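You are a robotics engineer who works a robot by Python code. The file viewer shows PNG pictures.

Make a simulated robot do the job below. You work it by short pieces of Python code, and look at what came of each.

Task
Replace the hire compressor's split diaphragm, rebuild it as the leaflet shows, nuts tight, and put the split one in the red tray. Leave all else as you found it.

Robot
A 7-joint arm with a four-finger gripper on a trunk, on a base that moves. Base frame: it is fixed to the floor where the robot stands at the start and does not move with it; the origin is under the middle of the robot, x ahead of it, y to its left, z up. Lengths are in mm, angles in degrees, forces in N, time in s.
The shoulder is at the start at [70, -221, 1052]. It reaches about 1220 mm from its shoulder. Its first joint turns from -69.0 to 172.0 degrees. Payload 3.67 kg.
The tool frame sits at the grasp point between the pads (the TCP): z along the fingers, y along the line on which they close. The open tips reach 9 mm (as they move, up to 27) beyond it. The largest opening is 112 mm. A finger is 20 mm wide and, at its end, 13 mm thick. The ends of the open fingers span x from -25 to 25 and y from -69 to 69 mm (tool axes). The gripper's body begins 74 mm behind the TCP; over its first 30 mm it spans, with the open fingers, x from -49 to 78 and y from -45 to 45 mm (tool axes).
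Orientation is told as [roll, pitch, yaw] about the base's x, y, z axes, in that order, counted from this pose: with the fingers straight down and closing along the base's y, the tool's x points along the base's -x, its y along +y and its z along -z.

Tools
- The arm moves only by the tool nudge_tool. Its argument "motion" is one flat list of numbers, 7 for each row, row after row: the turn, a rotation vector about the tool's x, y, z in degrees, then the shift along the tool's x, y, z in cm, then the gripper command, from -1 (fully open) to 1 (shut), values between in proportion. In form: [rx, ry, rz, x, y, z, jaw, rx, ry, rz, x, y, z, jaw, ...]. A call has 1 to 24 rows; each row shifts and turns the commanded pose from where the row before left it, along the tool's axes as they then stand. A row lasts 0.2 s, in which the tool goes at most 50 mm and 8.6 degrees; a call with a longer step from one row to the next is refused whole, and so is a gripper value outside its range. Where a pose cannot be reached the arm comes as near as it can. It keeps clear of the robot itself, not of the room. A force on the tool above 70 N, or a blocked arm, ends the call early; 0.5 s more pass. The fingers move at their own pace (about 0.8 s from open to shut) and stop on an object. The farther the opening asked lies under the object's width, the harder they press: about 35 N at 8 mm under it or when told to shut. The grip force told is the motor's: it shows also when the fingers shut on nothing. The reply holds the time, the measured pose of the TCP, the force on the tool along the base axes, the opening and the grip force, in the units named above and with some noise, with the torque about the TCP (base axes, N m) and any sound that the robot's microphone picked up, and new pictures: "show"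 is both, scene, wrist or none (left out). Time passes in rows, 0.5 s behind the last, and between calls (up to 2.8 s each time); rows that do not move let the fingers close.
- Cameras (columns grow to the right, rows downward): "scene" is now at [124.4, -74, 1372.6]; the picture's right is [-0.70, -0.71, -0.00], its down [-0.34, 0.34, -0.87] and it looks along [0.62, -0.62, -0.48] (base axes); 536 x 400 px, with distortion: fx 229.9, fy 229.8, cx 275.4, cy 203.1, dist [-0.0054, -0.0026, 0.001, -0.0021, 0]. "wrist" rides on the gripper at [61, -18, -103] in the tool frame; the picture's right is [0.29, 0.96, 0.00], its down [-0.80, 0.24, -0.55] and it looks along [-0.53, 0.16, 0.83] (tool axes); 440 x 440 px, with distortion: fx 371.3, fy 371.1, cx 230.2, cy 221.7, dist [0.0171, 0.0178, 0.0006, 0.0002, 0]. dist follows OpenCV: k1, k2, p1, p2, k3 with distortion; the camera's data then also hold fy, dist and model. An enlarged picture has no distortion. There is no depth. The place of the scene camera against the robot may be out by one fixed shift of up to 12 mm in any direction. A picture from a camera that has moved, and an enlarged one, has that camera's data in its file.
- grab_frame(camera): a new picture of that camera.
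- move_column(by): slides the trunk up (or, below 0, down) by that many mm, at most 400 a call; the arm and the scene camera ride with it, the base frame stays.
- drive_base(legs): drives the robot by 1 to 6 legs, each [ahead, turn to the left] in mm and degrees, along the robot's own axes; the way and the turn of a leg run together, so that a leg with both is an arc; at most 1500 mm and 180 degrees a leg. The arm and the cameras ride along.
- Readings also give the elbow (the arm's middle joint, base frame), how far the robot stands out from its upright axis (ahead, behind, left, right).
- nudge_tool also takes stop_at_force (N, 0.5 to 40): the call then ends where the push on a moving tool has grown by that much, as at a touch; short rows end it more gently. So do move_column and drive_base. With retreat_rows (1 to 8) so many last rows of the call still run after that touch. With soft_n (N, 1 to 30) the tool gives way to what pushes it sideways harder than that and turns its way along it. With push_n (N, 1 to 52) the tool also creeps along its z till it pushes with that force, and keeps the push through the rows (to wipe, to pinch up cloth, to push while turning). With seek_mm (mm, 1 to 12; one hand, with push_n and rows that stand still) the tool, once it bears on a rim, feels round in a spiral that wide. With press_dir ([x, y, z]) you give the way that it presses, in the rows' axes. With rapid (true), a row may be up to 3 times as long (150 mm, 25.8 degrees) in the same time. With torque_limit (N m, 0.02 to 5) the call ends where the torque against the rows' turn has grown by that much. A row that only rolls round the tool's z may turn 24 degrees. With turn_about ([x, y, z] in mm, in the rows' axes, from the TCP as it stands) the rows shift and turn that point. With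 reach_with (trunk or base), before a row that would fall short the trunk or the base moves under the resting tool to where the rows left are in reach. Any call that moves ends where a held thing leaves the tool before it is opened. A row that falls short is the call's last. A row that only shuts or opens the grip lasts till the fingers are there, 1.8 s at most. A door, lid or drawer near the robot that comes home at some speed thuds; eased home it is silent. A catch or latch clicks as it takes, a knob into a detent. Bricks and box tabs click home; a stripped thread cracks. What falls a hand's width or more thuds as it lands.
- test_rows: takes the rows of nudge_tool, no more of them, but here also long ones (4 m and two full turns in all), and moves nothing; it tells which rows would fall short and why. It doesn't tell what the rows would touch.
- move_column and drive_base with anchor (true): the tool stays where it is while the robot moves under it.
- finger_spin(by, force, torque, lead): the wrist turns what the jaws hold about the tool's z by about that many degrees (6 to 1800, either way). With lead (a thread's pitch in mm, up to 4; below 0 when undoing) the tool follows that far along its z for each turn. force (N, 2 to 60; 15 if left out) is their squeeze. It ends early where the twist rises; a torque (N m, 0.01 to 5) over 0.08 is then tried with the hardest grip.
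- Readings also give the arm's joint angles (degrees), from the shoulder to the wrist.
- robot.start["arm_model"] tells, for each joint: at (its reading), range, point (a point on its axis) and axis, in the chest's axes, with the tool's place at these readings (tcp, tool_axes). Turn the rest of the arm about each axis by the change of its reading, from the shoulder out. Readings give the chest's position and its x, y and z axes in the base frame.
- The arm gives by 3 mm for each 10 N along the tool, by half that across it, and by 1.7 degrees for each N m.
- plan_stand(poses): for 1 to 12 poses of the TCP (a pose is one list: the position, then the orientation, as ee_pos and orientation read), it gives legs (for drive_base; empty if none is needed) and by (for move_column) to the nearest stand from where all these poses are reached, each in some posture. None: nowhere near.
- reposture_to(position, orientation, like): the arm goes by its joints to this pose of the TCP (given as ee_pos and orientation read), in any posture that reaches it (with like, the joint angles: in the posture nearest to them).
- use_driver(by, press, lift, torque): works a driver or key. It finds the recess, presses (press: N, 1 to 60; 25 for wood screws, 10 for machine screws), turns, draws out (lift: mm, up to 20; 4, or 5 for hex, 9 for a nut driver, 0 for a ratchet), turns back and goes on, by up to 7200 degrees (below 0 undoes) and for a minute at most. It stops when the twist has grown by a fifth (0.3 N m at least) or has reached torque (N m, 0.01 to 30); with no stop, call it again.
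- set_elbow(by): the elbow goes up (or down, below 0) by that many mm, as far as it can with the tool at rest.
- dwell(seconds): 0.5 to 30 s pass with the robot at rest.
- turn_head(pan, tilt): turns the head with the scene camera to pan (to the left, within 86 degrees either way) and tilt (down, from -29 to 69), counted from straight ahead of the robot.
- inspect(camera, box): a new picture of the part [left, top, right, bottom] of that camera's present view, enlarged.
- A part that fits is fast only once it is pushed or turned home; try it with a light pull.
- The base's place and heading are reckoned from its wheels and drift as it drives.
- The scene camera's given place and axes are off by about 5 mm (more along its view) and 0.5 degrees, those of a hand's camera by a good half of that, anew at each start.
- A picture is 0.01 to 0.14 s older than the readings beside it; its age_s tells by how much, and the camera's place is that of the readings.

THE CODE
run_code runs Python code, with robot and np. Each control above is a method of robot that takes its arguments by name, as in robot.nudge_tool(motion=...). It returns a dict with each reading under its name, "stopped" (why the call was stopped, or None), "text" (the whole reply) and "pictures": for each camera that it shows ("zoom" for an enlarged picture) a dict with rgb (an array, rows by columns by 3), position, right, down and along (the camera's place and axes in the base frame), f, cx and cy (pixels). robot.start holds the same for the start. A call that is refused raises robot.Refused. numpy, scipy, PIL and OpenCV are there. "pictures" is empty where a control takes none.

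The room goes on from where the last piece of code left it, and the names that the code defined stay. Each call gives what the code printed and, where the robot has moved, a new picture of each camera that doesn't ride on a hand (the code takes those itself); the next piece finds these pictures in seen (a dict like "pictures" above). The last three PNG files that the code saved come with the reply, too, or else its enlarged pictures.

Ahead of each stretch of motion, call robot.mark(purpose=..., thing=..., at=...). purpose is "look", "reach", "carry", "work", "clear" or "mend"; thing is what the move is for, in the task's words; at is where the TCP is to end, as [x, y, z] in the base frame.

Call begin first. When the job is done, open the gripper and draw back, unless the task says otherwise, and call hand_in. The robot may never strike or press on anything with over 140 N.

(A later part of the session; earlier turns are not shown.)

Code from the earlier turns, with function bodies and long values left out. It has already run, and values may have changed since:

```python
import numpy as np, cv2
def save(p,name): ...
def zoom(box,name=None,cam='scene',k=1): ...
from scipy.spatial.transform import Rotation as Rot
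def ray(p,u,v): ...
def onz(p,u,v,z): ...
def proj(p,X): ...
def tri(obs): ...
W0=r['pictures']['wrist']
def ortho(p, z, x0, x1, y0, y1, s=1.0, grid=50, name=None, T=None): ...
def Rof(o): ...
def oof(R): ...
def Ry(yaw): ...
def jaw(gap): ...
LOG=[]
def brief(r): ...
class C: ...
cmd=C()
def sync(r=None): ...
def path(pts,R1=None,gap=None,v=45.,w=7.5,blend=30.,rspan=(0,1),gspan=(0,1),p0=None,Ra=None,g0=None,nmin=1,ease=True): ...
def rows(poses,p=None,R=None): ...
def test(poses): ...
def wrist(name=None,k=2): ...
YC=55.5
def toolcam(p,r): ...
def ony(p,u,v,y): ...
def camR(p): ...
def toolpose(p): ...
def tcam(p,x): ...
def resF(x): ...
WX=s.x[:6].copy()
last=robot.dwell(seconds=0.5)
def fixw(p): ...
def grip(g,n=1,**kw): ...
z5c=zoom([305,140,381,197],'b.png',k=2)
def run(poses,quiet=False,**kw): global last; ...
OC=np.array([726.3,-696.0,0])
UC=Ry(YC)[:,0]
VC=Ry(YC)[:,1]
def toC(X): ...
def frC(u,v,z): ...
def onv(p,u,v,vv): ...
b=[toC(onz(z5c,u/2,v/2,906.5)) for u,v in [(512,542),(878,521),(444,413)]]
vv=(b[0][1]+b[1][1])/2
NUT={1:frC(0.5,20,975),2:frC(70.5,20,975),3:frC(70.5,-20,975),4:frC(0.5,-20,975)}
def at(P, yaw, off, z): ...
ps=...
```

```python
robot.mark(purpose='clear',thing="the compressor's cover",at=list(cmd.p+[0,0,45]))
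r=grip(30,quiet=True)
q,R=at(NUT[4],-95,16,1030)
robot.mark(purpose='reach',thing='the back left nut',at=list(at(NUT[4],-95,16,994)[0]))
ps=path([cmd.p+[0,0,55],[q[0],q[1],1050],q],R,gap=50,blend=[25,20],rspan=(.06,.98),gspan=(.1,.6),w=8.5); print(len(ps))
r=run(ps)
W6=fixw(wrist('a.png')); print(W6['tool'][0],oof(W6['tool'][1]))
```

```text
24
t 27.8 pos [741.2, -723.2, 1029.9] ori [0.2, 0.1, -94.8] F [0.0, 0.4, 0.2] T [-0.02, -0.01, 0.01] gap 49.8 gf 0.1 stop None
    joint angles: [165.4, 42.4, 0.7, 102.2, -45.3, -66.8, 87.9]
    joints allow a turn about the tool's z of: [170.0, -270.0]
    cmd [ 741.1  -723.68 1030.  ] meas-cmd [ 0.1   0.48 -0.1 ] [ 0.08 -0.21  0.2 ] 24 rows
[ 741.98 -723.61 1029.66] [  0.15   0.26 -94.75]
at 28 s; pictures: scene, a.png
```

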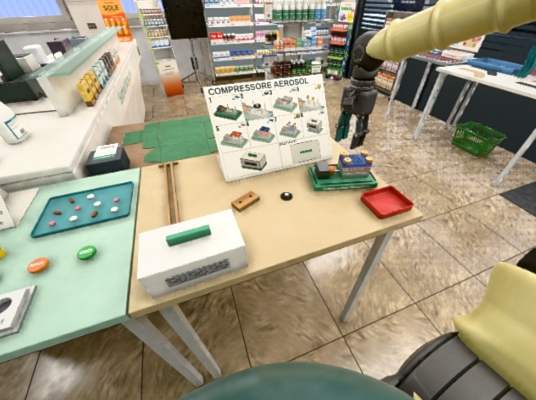

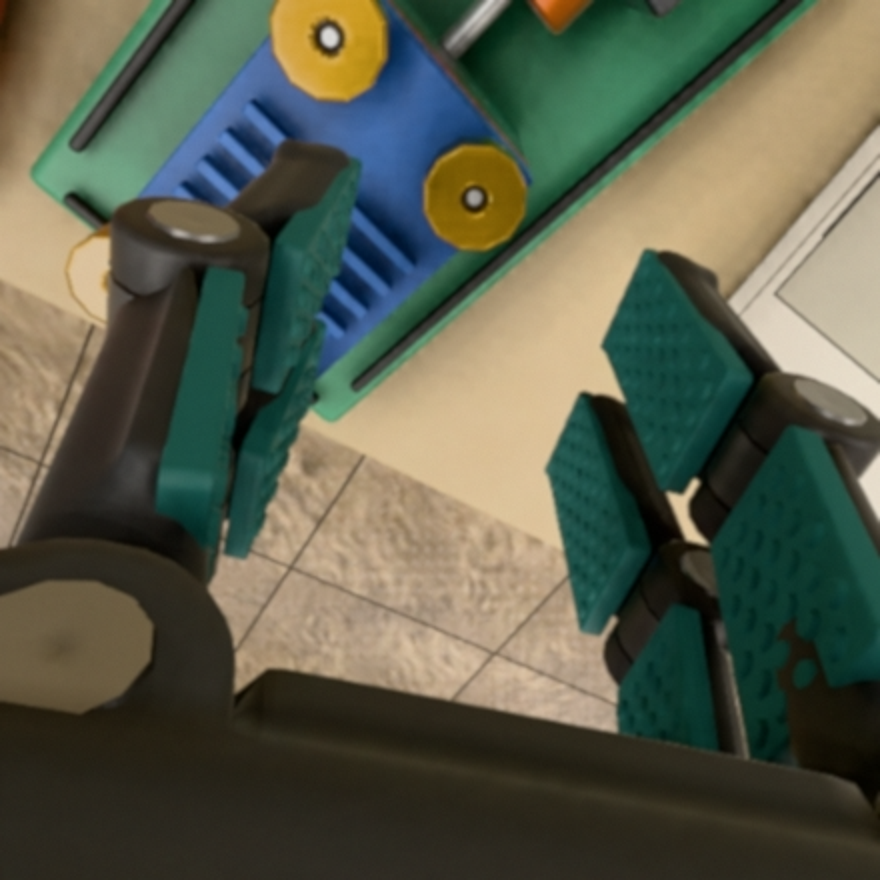

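```python
for n,a,b in [('N4',(475,197),(545,181)),('N1',(329,38),(600,272))]:
    X,e=tri([(W6,a[0]/2,a[1]/2),(z5c,b[0]/2,b[1]/2)]); print(n,X,e,toC(X))
for z in (972,974,976):
    a=onz(W6,475/2,197/2,z); b=onz(W6,329/2,38/2,z); print(z,toC(a),toC(b),np.linalg.norm(a-b),np.linalg.norm(onz(W6,423/2,197/2,z)-onz(W6,528/2,197/2,z)))
print(tri([(W6,31/2,178/2),(z5c,1022/2,592/2)]))
z6=fixw(zoom([200,60,276,136],'a.png',cam='wrist',k=2))
z6s=zoom([320,110,390,190],'b.png',k=2)
t,R=W6['tool']
for q in [(-24.6,24.9,25.3),(-5.1,24.9,25.3),(5.1,24.9,25.3),(24.6,24.9,25.3),(24.6,-24.9,25.3),(5.1,-24.9,25.3)]: print(q,proj(z6s,t+R@np.array(q))*2)
```

```text
N4 [ 740.7 -705.5  976.9] [0.5, 0.5] [ -0.33 -17.25 976.9 ]
N1 [ 708.7 -683.6  976.1] [0.6, 0.6] [ -0.25  21.53 976.1 ]
972 [  0.97 -18.11 972.  ] [  1.05  21.94 972.  ] 40.053113143972155 21.968036331689166
974 [  0.63 -17.69 974.  ] [  0.7   21.85 974.  ] 39.547129878733486 21.690518359140246
976 [  0.28 -17.28 976.  ] [  0.35  21.76 976.  ] 39.04114661349475 21.41300038659119
(array([ 619.5, -745.5,  908.3]), [0.3, 0.3])
(-24.6, 24.9, 25.3) [[464.05 281.32]]
(-5.1, 24.9, 25.3) [[424.13 296.85]]
(5.1, 24.9, 25.3) [[402.89 305.11]]
(24.6, 24.9, 25.3) [[361.56 321.19]]
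(24.6, -24.9, 25.3) [[480.77 383.04]]
(5.1, -24.9, 25.3) [[522.42 365.54]]
at 28 s; pictures: a.png, b.png
```

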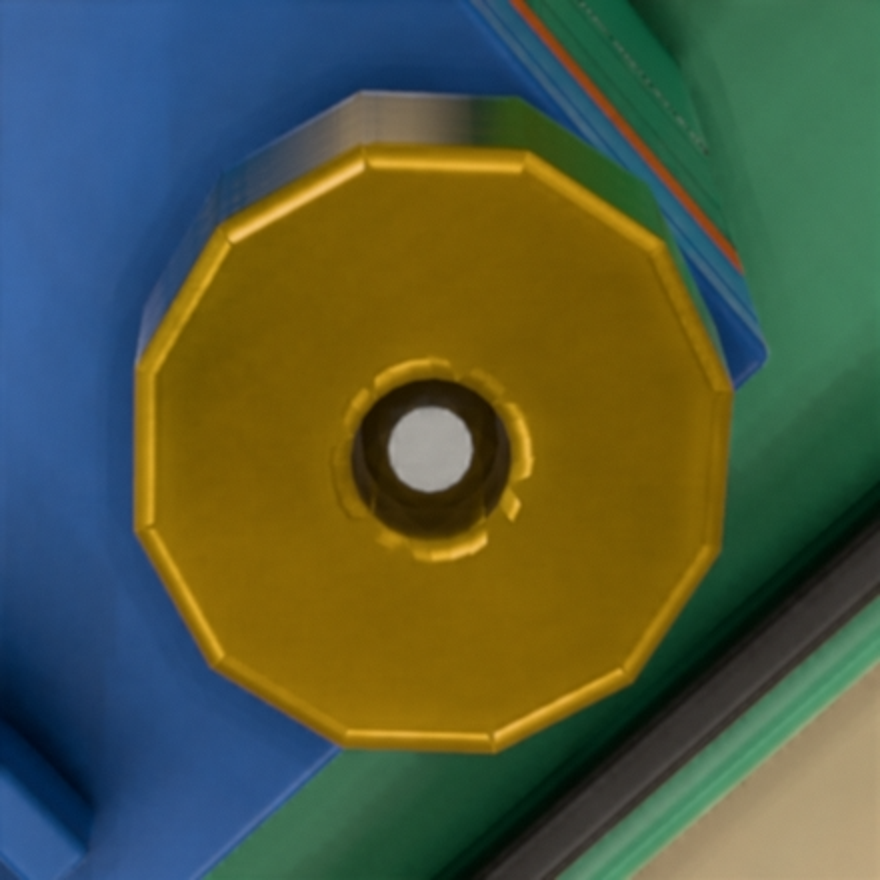

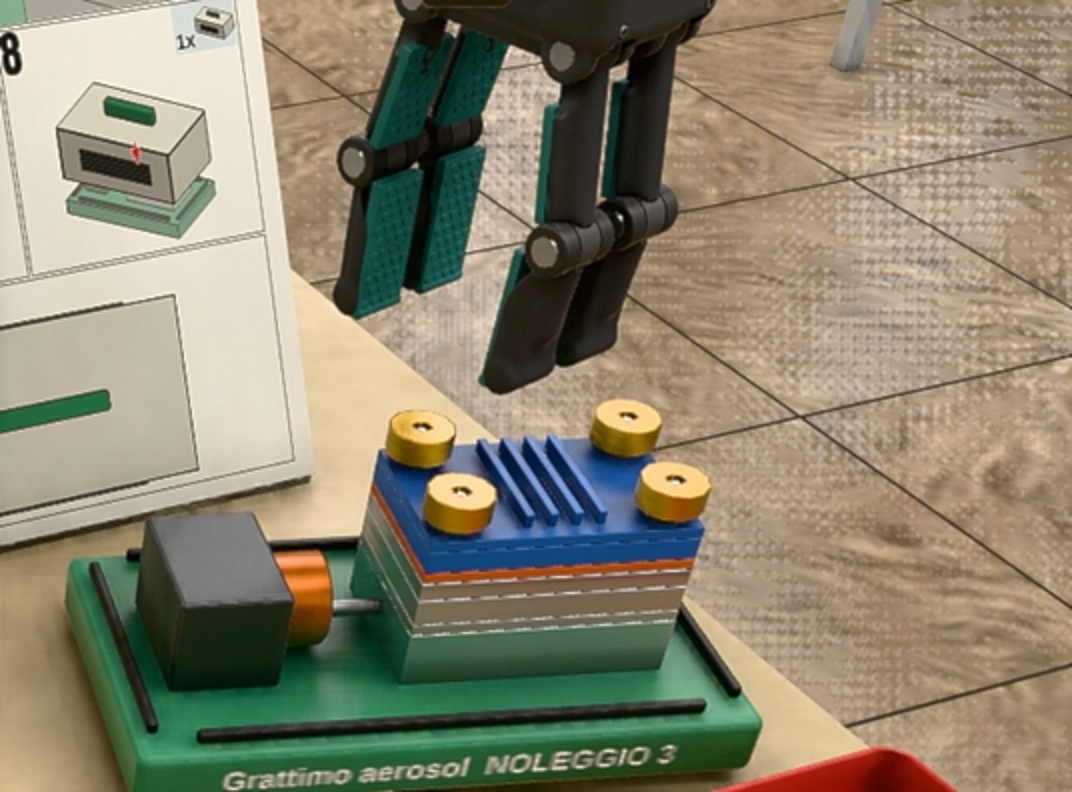

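```python
def fitnut(p,V,z,k=2):
    P=np.array([onz(p,u/k,v/k,z) for u,v in V]); c=P.mean(0); d=P-c
    a=np.degrees(np.angle(np.exp(12j*np.arctan2(d[:,1],d[:,0])).mean()))/12
    return c,np.linalg.norm(d,axis=1),a
V=[(365,145),(527,152),(665,246),(733,391),(721,548),(632,683),(497,754),(342,749),(213,664),(135,531),(134,368),(218,227)]
c,rad,a=fitnut(z6,V,974); print(c,rad,a,toC(c))
print(onz(z6,431/2,449/2,973),np.linalg.norm(onz(z6,389/2,449/2,973)-onz(z6,473/2,449/2,973)),np.linalg.norm(onz(z6,353/2,458/2,974)-onz(z6,511/2,458/2,974)),np.linalg.norm(onz(z6,365/2,452/2,971)-onz(z6,499/2,452/2,971)))
```

```text
[ 740.59 -707.12  974.  ] [10.98 10.95 10.92 10.94 10.94 10.97 11.02 11.03 10.84 10.98 11.05 10.98] -4.975602072479251 [  1.07 -18.08 974.  ]
[ 740.55 -706.98  973.  ] 3.020532372419754 5.651765922711316 4.8815649799126914
at 28 s; pictures: none, as the robot has not moved
```

```python
def relw(p):   # hand camera placed by the commanded pose
    t,R=cmd.p.copy(),cmd.R.copy(); q=tcam(p,WX); q['position']=t+R@q['position']
    for k in('right','down','along'): q[k]=R@q[k]
    q['tool']=(t,R); return q
def wz(X,half,name=None,k=2):
    """enlarged hand picture round the point X"""
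    p=relw(dict(W0)); u,v=proj(p,X)[0]
    u=float(np.clip(u,half,440-half)); v=float(np.clip(v,half,440-half))
    return relw(zoom([u-half,v-half,u+half,v+half],name,cam='wrist',k=k))
def sz(X,half,name=None,k=2):
    u,v=proj(seen['scene'],X)[0]
    return zoom([u-half,v-half*.746,u+half,v+half*.746],name,k=k)
c,rad,a=fitnut(relw(z6),V,974); print(c,rad.mean(),a)
N4=c.copy(); OFF=17
q,R=at(N4,-80,OFF,995)
r=run(path([q+[0,0,14],q],R,gap=27,v=12,blend=8,rspan=(0,.6),gspan=(0,.4)))
z7=wz(N4,60,'a.png'); sz(N4,38,'b.png');
```

```text
[ 739.64 -707.5   974.  ] 10.990920693887444 -5.189552378727293
t 29.0 pos [744.1, -724.3, 993.2] ori [0.1, 0.3, -80.0] F [0.0, -1.3, 2.9] T [-0.01, 0.04, 0.03] gap 27.4 gf 0.1 stop None
    joint angles: [163.1, 45.9, 2.7, 103.4, -49.7, -66.0, 76.1]
    joints allow a turn about the tool's z of: [180.0, -260.0]
    cmd [ 742.6  -724.24  995.  ] meas-cmd [ 1.5  -0.06 -1.8 ] [ 0.31 -0.05 -0.  ] 5 rows
at 29 s; pictures: scene, a.png, b.png
```

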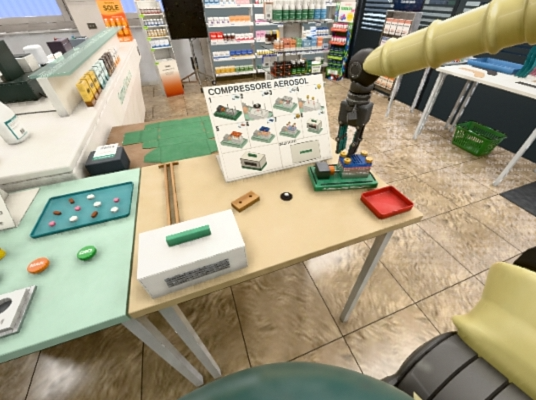

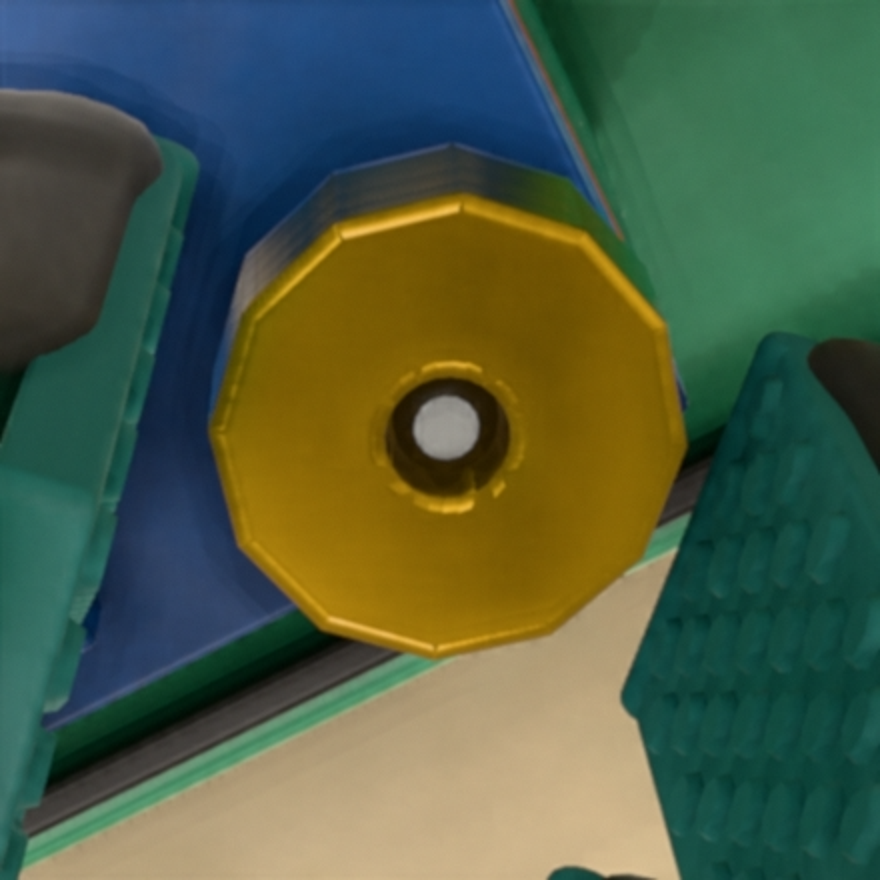

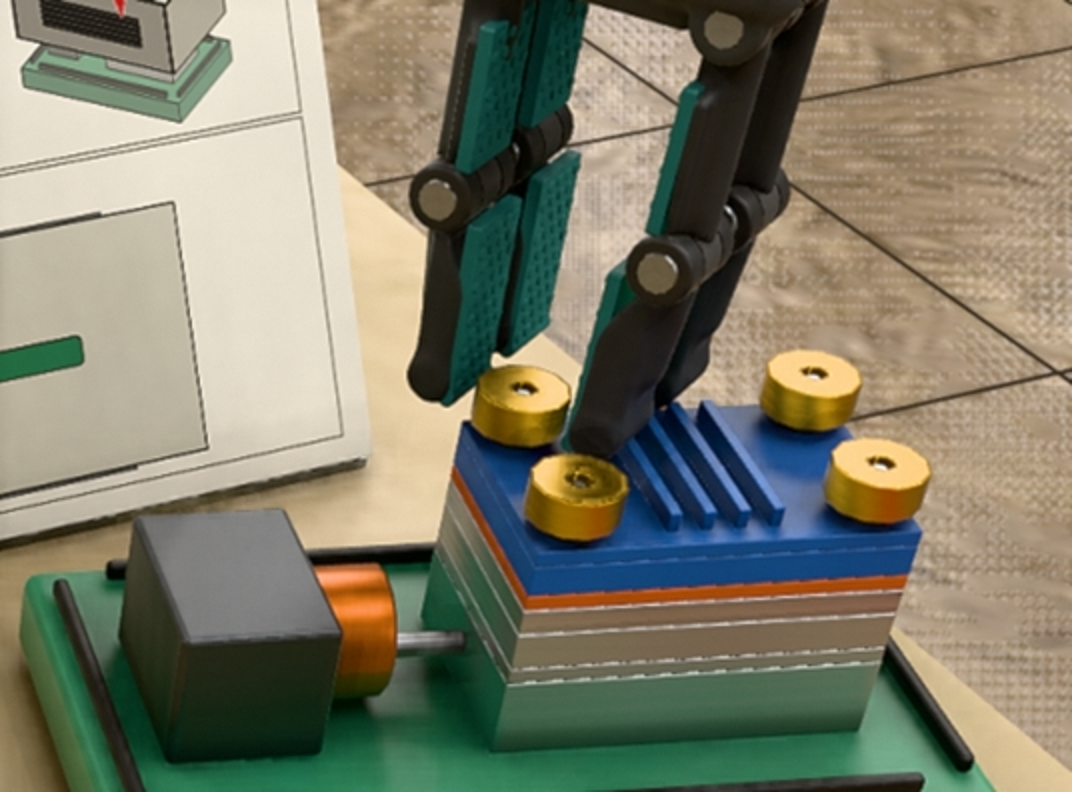

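```python
def tool_of(p): return tcam(p,WX)
def nut_tool(p,V,k=2,r0=11.):
    q=tool_of(p); z=20.
    for i in range(4):
        P=np.array([onz(q,u/k,v/k,z) for u,v in V]); c=P.mean(0); rad=np.linalg.norm(P-c,axis=1).mean()
        z=q['position'][2]+(z-q['position'][2])*r0/rad
    d=P-c; a=np.degrees(np.angle(np.exp(12j*np.arctan2(d[:,1],d[:,0])).mean()))/12
    return c,a
V=[(463,193),(589,232),(667,323),(688,443),(646,560),(555,634),(436,659),(319,628),(237,547),(209,429),(243,312),(335,223)]
print(nut_tool(z7,V))
T=tool_of(z7); print(ony(T,763/2,333/2,13.7),ony(T,620/2,700/2,13.7),ony(T,200/2,155/2,-13.7))
last=robot.dwell(seconds=1.0); brief(last)
```

```text
(array([17.3 ,  0.31, 20.63]), np.float64(14.909495239942833))
[24.42 13.7  26.63] [ 5.02 13.7  26.16] [ 24.11 -13.7   28.45]
t 30.0 pos [743.9, -724.1, 993.2] ori [0.1, 0.3, -80.1] F [0.7, -0.3, 1.1] T [-0.04, 0.03, 0.01] gap 27.4 gf 0.0 stop None
    mean force: [0.82, -0.19, 1.6]
    joint angles: [163.1, 45.9, 2.7, 103.4, -49.7, -66.0, 76.1]
at 30 s; pictures: scene
```

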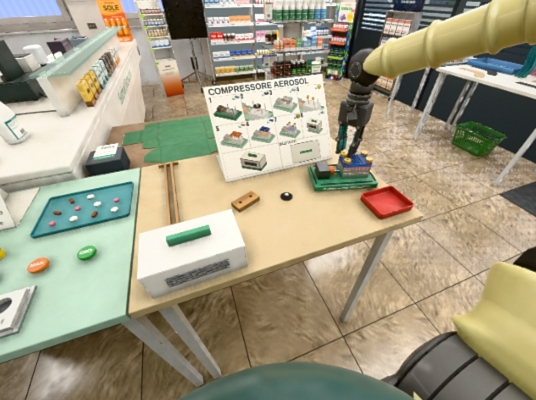

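```python
z7s=sz(N4+[0,0,-3],14,'a.png')
t,R=toolpose(wrist()); print(t)
for q in [(24.6,13.7,26.5),(5.1,13.7,26.5),(-24.6,13.7,26.5),(24.6,-13.7,26.5)]: print(q,proj(z7s,t+R@np.array(q))*2)
o,d=ray(tool_of(z7),448/2,436/2)
for z in (17,19,21): print(z,proj(z7s,t+R@(o+d*(z-o[2])/d[2]))*2)
```

```text
[ 743.62 -724.26  993.96]
(24.6, 13.7, 26.5) [[371.16 407.5 ]]
(5.1, 13.7, 26.5) [[456.9  338.08]]
(-24.6, 13.7, 26.5) [[582.71 236.2 ]]
(24.6, -13.7, 26.5) [[603.88 492.78]]
17 [[533.38 349.58]]
19 [[529.96 363.04]]
21 [[526.55 376.42]]
at 30 s; pictures: a.png
```

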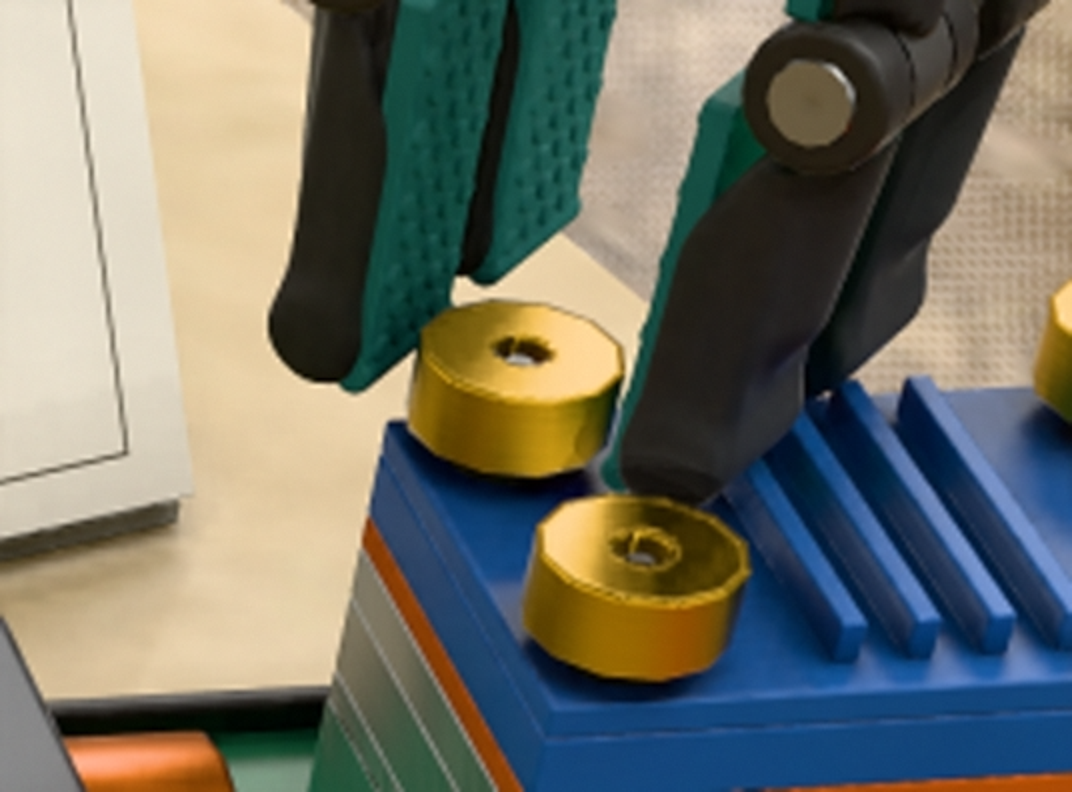

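```python
N4=cmd.p+cmd.R@np.array([17.8,0.1,0]); OFF=17.8
def yaw_now(): return oof(cmd.R)[2]
def arc(P,off,y0,y1,z0,z1,gap,step,ease=True):
    n=int(np.ceil(abs(y1-y0)/step)); w=np.ones(n)
    if ease and n>=4: w=np.r_[.5,np.ones(n-1),.5]
    u=np.cumsum(w)/w.sum()
    return [(*at(P,y0+(y1-y0)*a,off,z0+(z1-z0)*a),gap) for a in u]
def nut_torque(r,P):
    F=np.array(r.get('mean force',r['contact_force'])); d=(np.array(P)-cmd.p)/1000
    return r['wrist_torque'][2]-(d[0]*F[1]-d[1]*F[0])
robot.mark(purpose='work',thing='undo the back left nut',at=list(at(N4,25,OFF,996)[0]))
r=run([(*at(N4,-80,OFF,996.0),24)]+[(*at(N4,-80,OFF,996.0),0)]*3)
r=run(arc(N4,OFF,-80,-77,996,996,0,1,False),torque_limit=0.8); print('T',nut_torque(r,N4))
wz(N4+[0,0,974-995],60,'a.png');
```

```text
t 31.6 pos [744.3, -724.0, 993.4] ori [0.1, 0.3, -80.1] F [0.6, -2.6, -0.9] T [-0.04, -0.02, 0.02] gap 21.3 gf 34.8 stop None
    mean force: [-0.75, 0.09, -0.27]
    joint angles: [163.0, 45.8, 2.7, 103.4, -49.6, -66.0, 76.1]
    joints allow a turn about the tool's z of: [180.0, -260.0]
    cmd [ 742.69 -724.22  996.  ] meas-cmd [ 1.61  0.22 -2.6 ] [ 0.31 -0.05 -0.1 ] 4 rows
t 32.6 pos [744.4, -724.8, 994.1] ori [0.1, 0.0, -76.9] F [-1.5, 0.1, -0.7] T [0.01, 0.06, -0.05] gap 21.3 gf 34.7 stop None
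    joint angles: [162.9, 46.1, 3.1, 103.4, -50.1, -66.2, 73.3]
    joints allow a turn about the tool's z of: [190.0, -260.0]
    cmd [ 743.61 -724.04  996.  ] meas-cmd [ 0.79 -0.76 -1.9 ] [ 0.02 -0.1   0.1 ] 3 rows
T -0.07561526785303377
at 33 s; pictures: scene, a.png
```

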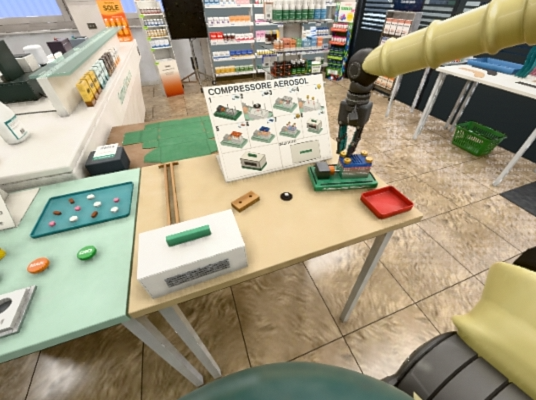

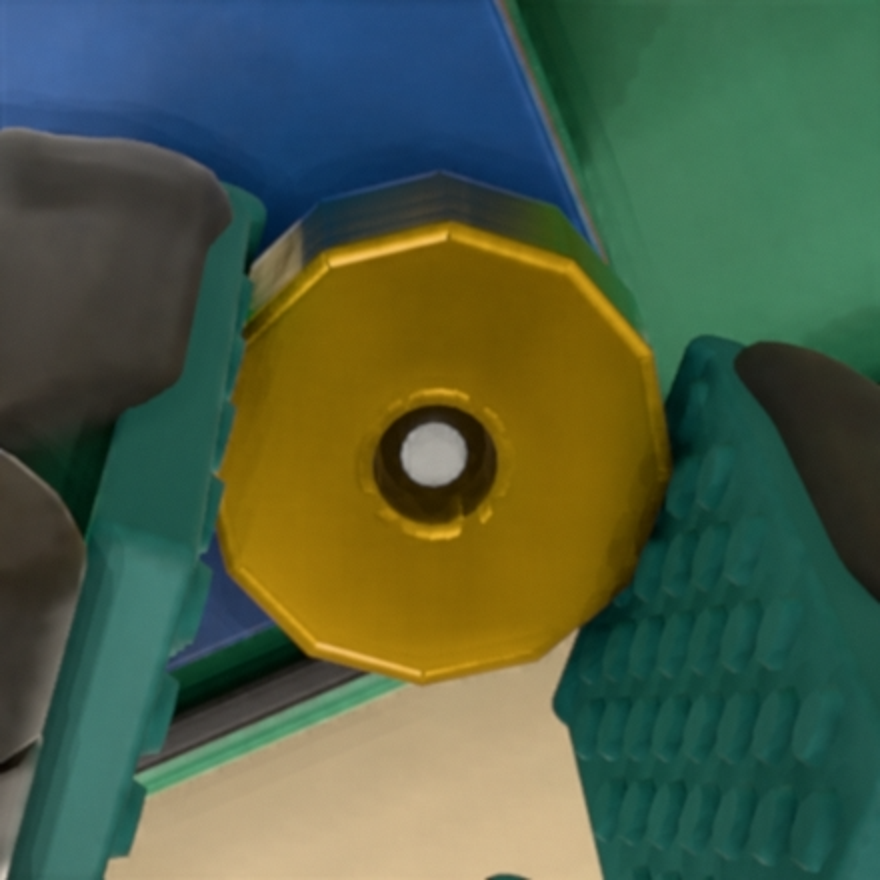

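```python
def prof(deg,step):
    n=int(np.ceil(abs(deg)/step)); w=np.ones(n)
    if n>=3: w=np.r_[.5,np.ones(n-1),.5]
    return list(deg*w/w.sum())
def spinrows(seq,off,quiet=False,**kw):
    """seq: (dyaw, dz_up, gap) rows about the point tool x = off"""
    global last
    m=[]
    for dy,dz,g in seq: m+=[0,0,round(-dy,4),0,0,round(-dz/10,5),jaw(g)]
    if off: kw['turn_about']=[off,0,0]
    r=robot.nudge_tool(motion=m,**kw); last=r
    P=cmd.p+cmd.R[:,0]*off; y=yaw_now()
    if r['stopped']:
        y1=r['orientation'][2]; y1=y+((y1-y-sum(s[0] for s in seq)/2+180)%360-180)+sum(s[0] for s in seq)/2
        tot=sum(s[0] for s in seq); fr=np.clip((y1-y)/tot,0,1) if tot else 0
        cmd.p,cmd.R=at(P,y1,off,P[2]+fr*sum(s[1] for s in seq))
    else: cmd.p,cmd.R=at(P,y+sum(s[0] for s in seq),off,P[2]+sum(s[1] for s in seq))
    cmd.g=seq[-1][2]
    if not quiet or r['stopped']:
        brief(r); print('    cmd',cmd.p,round(yaw_now(),1),'meas-cmd',np.array(r['ee_pos'])-cmd.p)
    else: LOG.append({k:v for k,v in r.items() if k!='pictures'})
    return r
try:
    r=spinrows([(d,0,0) for d in prof(102,13)],OFF,torque_limit=0.8)
except robot.Refused as e: print('refused',e)
z8=wz(N4+[0,0,974-995],60,'a.png'); sz(N4+[0,0,-24],20,'b.png');
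```

```text
refused row 2 steps farther than a row can; nothing moved
at 33 s; pictures: scene, a.png, b.png
```

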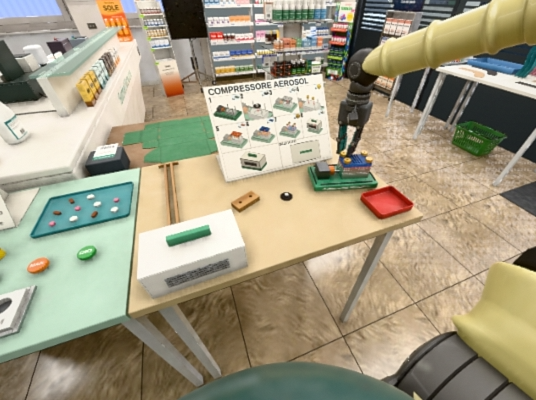

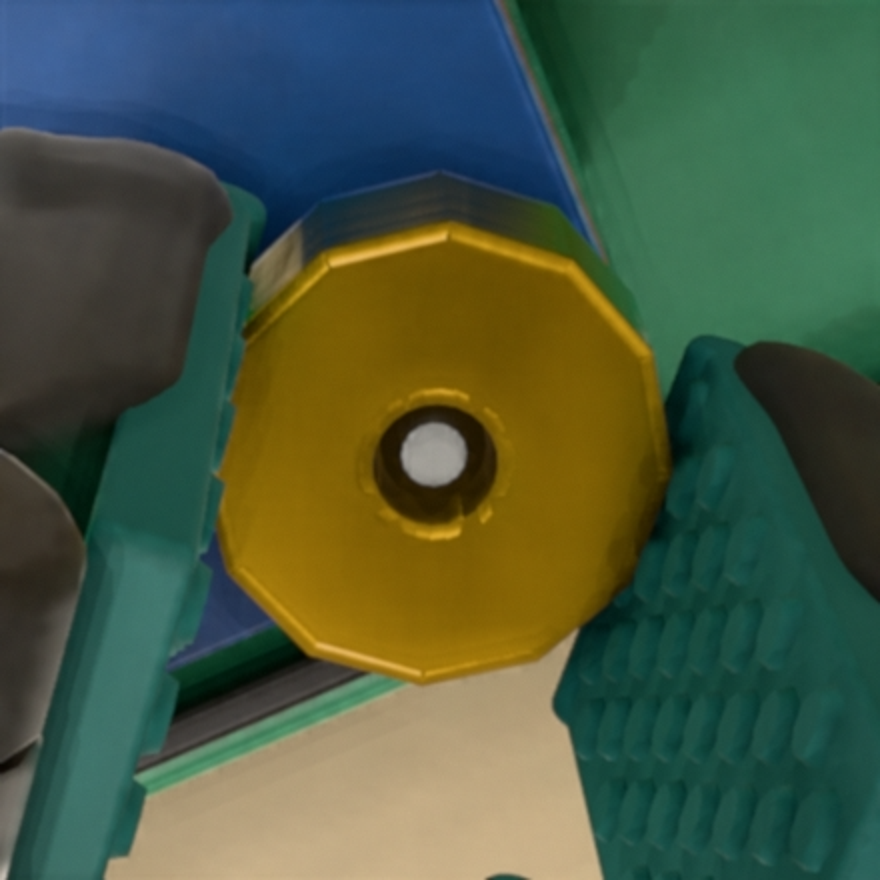

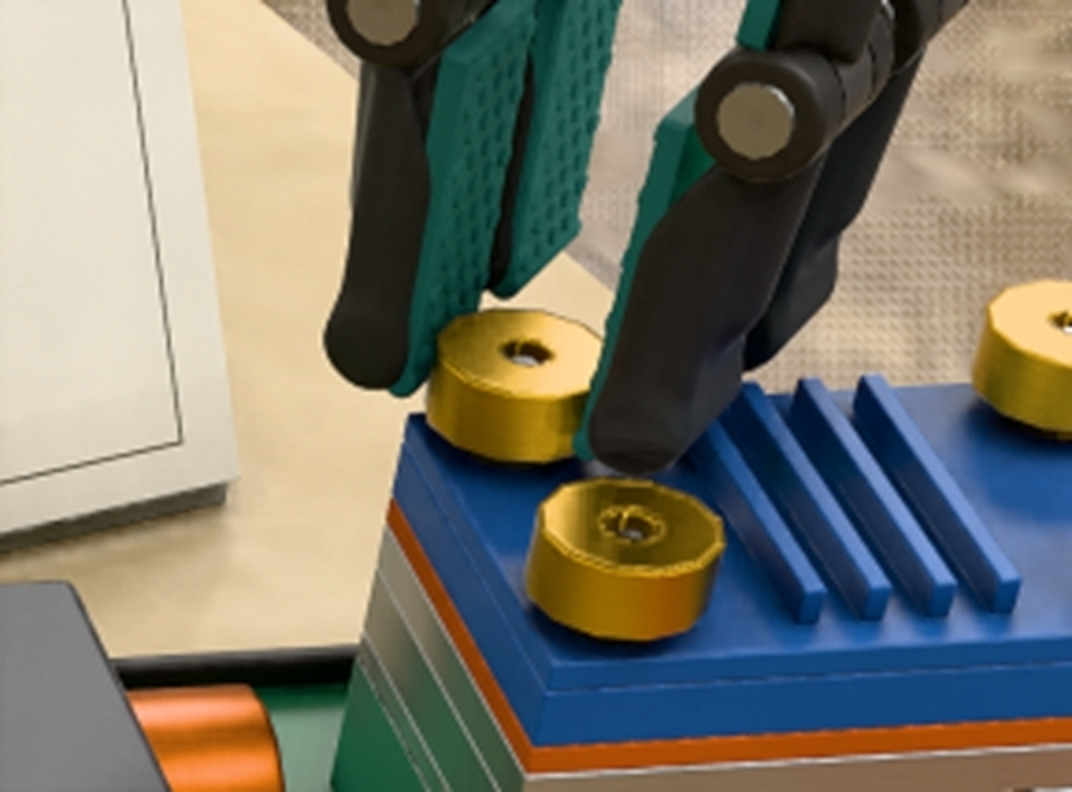

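```python
r=spinrows([(d,0.02,0) for d in prof(102,8.5)],OFF,torque_limit=0.8)
z8=wz(N4+[0,0,974-995],60,'a.png'); sz(N4+[0,0,-24],20,'b.png');
```

```text
t 35.8 pos [755.7, -700.3, 994.0] ori [-0.2, 0.2, 25.4] F [-3.5, -3.9, 0.5] T [-0.17, -0.04, 0.02] gap 21.3 gf 34.4 stop None
    joint angles: [156.6, 58.2, 21.0, 104.7, -63.2, -77.9, -17.7]
    joints allow a turn about the tool's z of: [270.0, -160.0]
    cmd [ 755.74 -699.17  996.26] 25.0 meas-cmd [-0.04 -1.13 -2.26]
at 36 s; pictures: scene, a.png, b.png
```

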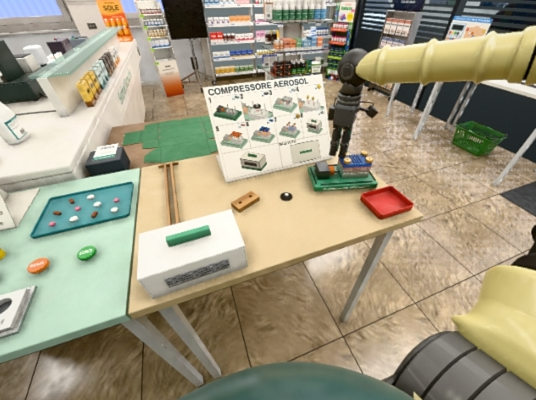

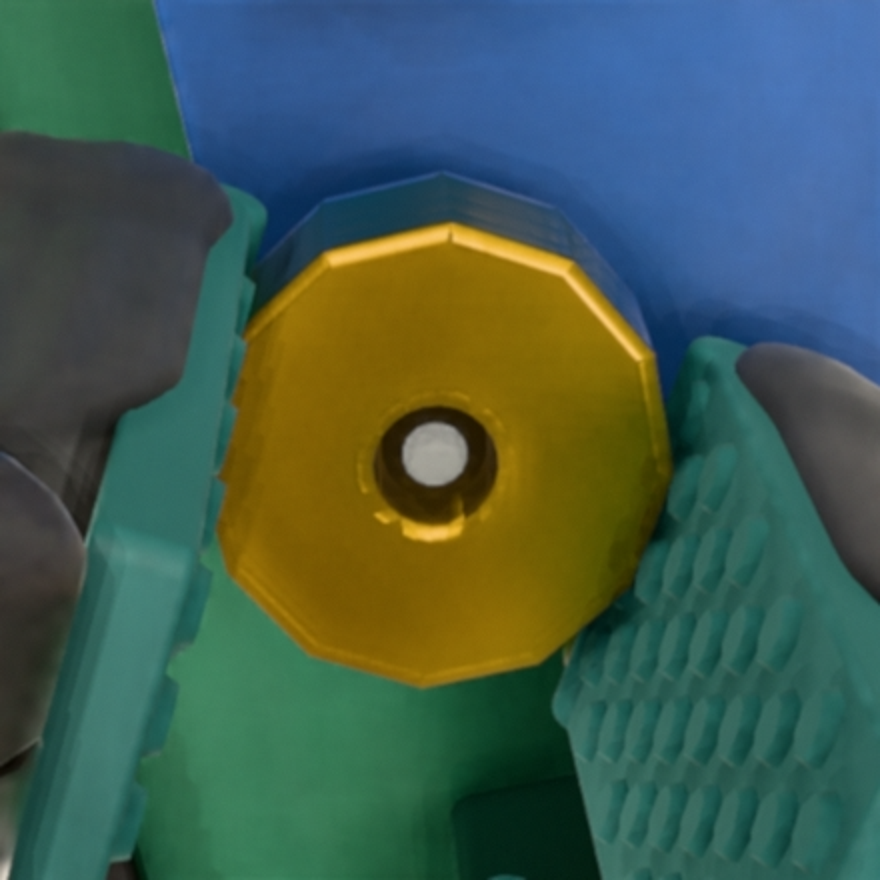

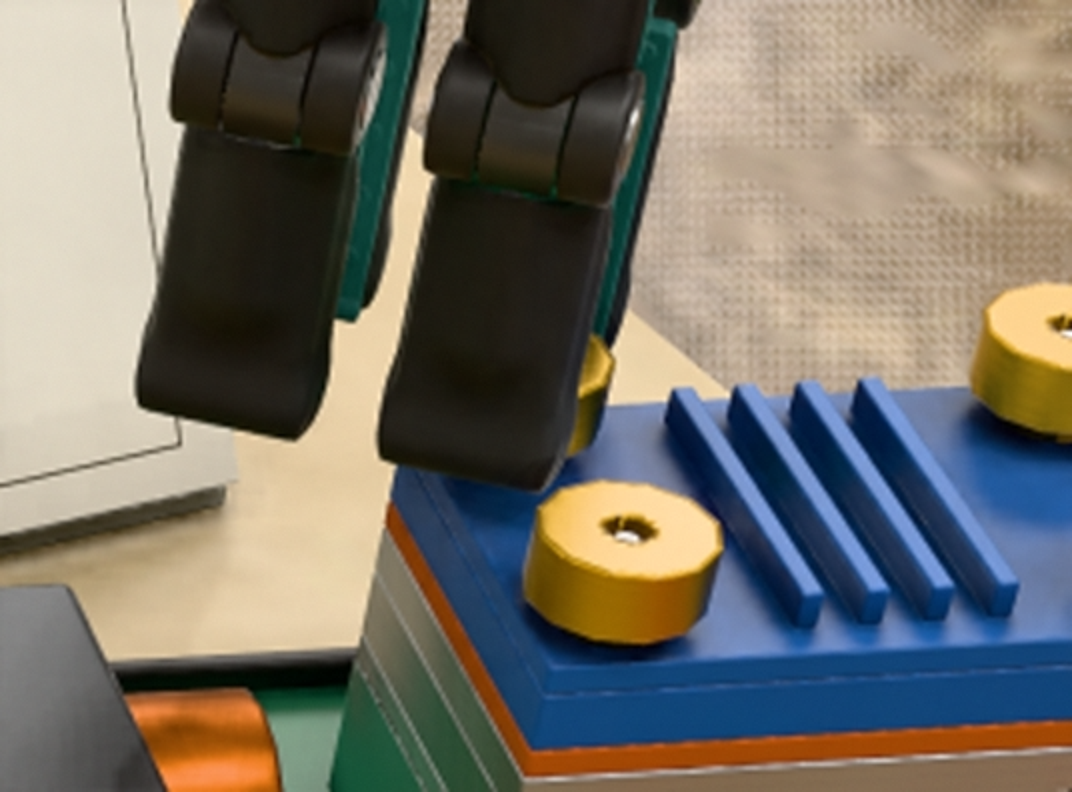

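```python
N4=N4-0.5*Ry(-80)[:,0]; OFF=17.3; turned=105
def stroke(P,off,ya,yb,z,dz,gopen=26.5,gshut=0,back=15,fwd=12,guard=12):
    """open, swing back to ya, shut, turn to yb"""
    y=yaw_now(); y=y+360*round(((ya+yb)/2-y)/360)
    ps=[(cmd.p.copy(),cmd.R.copy(),gopen)]+arc(P,off,y,ya,cmd.p[2],z,gopen,back)
    r=run(ps,quiet=True,rapid=True,stop_at_force=guard)
    if r['stopped']: return r
    f0=r['contact_force']
    ps=[(cmd.p.copy(),cmd.R.copy(),gshut)]+arc(P,off,ya,yb,z,z+dz,gshut,fwd)
    r=run(ps,quiet=True,rapid=True,stop_at_force=guard+8)
    print('t',r['t'],'F0',f0,'F',r['contact_force'],'Tz',round(nut_torque(r,P),2),'gap',r['finger_gap'],'z',round(cmd.p[2],1),r['ee_pos'][2],r['joint angles'])
    return r
r=stroke(N4,OFF,-95,25,cmd.p[2],0.3); turned+=120
z8=wz(N4+[0,0,974-995],60,'a.png');
```

```text
t 42.5 F0 [-0.3, 0.3, 0.3] F [1.0, 2.1, 1.1] Tz 0.02 gap 21.0 z 996.6 995.9 [156.8, 58.2, 20.8, 104.7, -63.1, -77.8, -17.6]
at 42 s; pictures: scene, a.png
```

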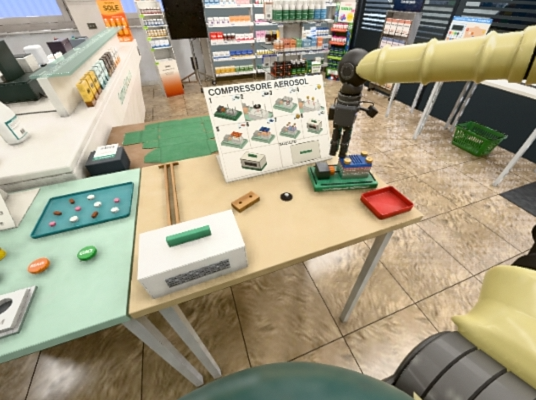

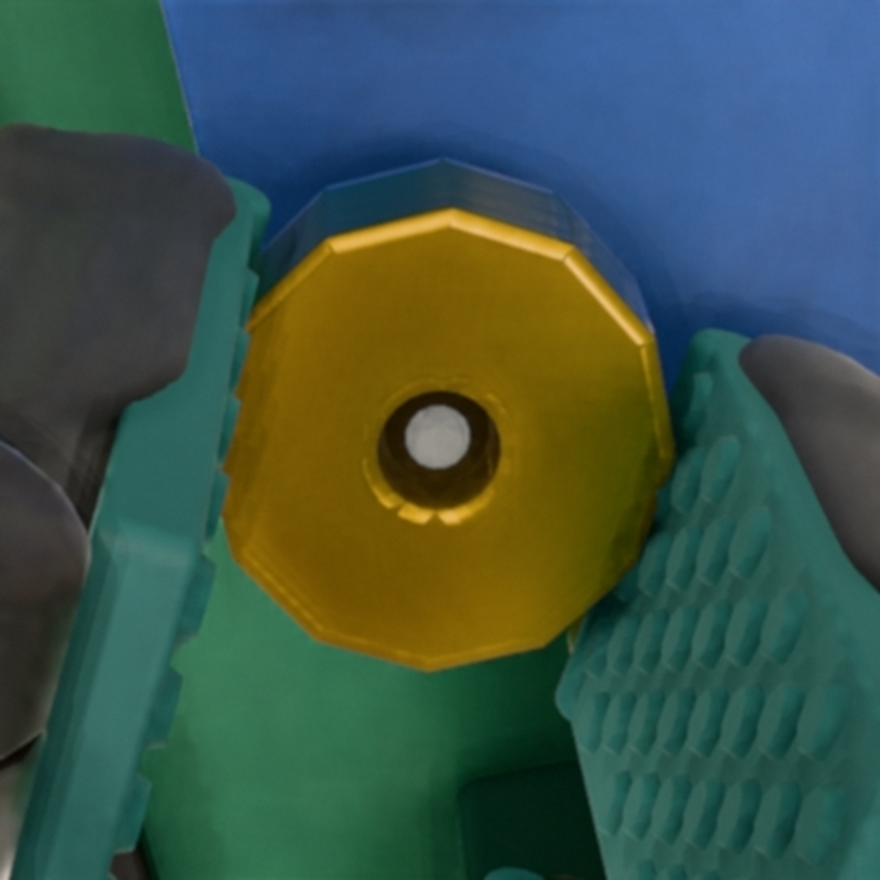

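```python
Z0=996.0; PITCH=0.8
for i in range(4):
    r=stroke(N4,OFF,-95,25,Z0+PITCH*turned/360,0.27+1.5,back=17,fwd=14)
    if r['stopped']: break
    turned+=120
    if r['contact_force'][2]>-1.8: break
print(turned)
z8=wz(N4+[0,0,974-995],60,'a.png'); sz(N4+[0,0,-24],20,'b.png');
```

```text
t 48.0 F0 [-0.1, 0.0, 0.4] F [0.6, 3.2, -2.5] Tz -0.0 gap 21.1 z 998.3 995.2 [156.6, 58.8, 21.5, 104.8, -63.6, -78.1, -17.1]
t 53.9 F0 [-0.2, 0.2, 0.7] F [0.9, -0.6, -1.4] Tz -0.02 gap 21.3 z 998.5 996.3 [156.4, 58.9, 21.8, 104.7, -63.7, -78.4, -17.3]
465
at 54 s; pictures: scene, a.png, b.png
```

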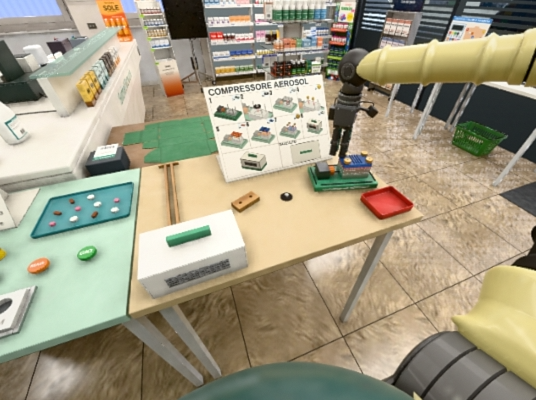

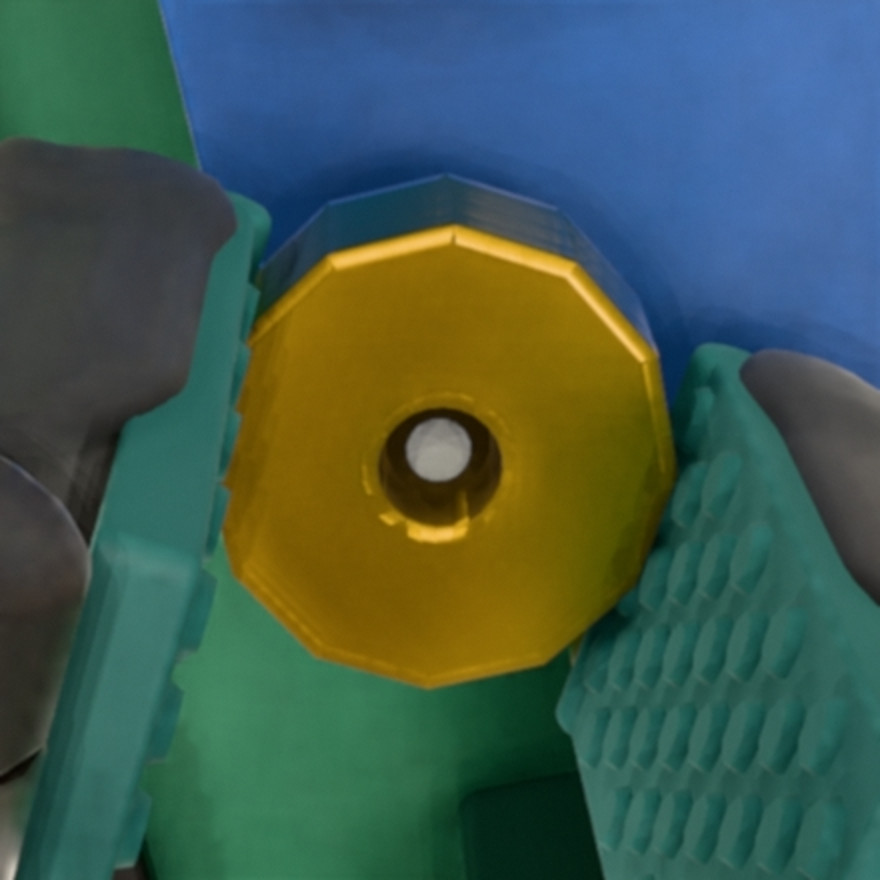

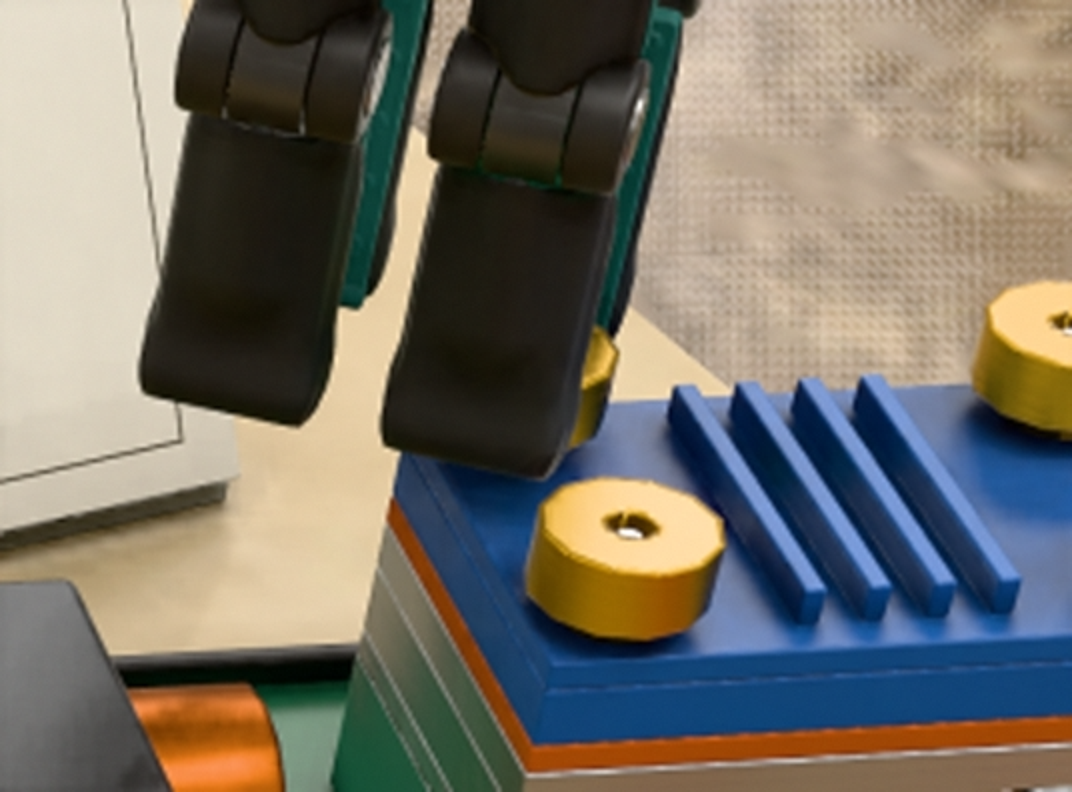

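```python
for i in range(4):
    r=stroke(N4,OFF,-95,25,Z0+PITCH*turned/360,0.27+2.3,back=17,fwd=14)
    if r['stopped']: break
    turned+=120
    if r['contact_force'][2]>-2: break
print(turned)
z8=wz(N4+[0,0,976-995],60,'a.png'); sz(N4+[0,0,-24],20,'b.png');
```

```text
t 59.4 F0 [0.1, -0.2, 1.2] F [5.1, 0.8, -4.8] Tz -0.04 gap 21.2 z 999.6 996.6 [156.4, 59.3, 22.1, 104.8, -63.9, -78.4, -17.1]
t 65.9 F0 [-0.2, -0.2, 0.6] F [2.2, -2.6, -3.5] Tz -0.02 gap 21.1 z 999.9 996.5 [156.2, 59.2, 22.1, 104.9, -64.2, -78.6, -16.9]
t 71.8 F0 [-0.2, 0.5, 1.0] F [4.2, 1.0, -3.9] Tz 0.02 gap 21.0 z 1000.1 996.3 [156.2, 59.6, 22.5, 104.8, -64.1, -79.0, -17.1]
t 77.7 F0 [0.1, 0.0, 1.0] F [6.0, -2.1, -2.7] Tz 0.0 gap 21.0 z 1000.4 997.2 [156.2, 59.6, 22.6, 104.8, -64.2, -79.0, -16.7]
945
at 78 s; pictures: scene, a.png, b.png
```

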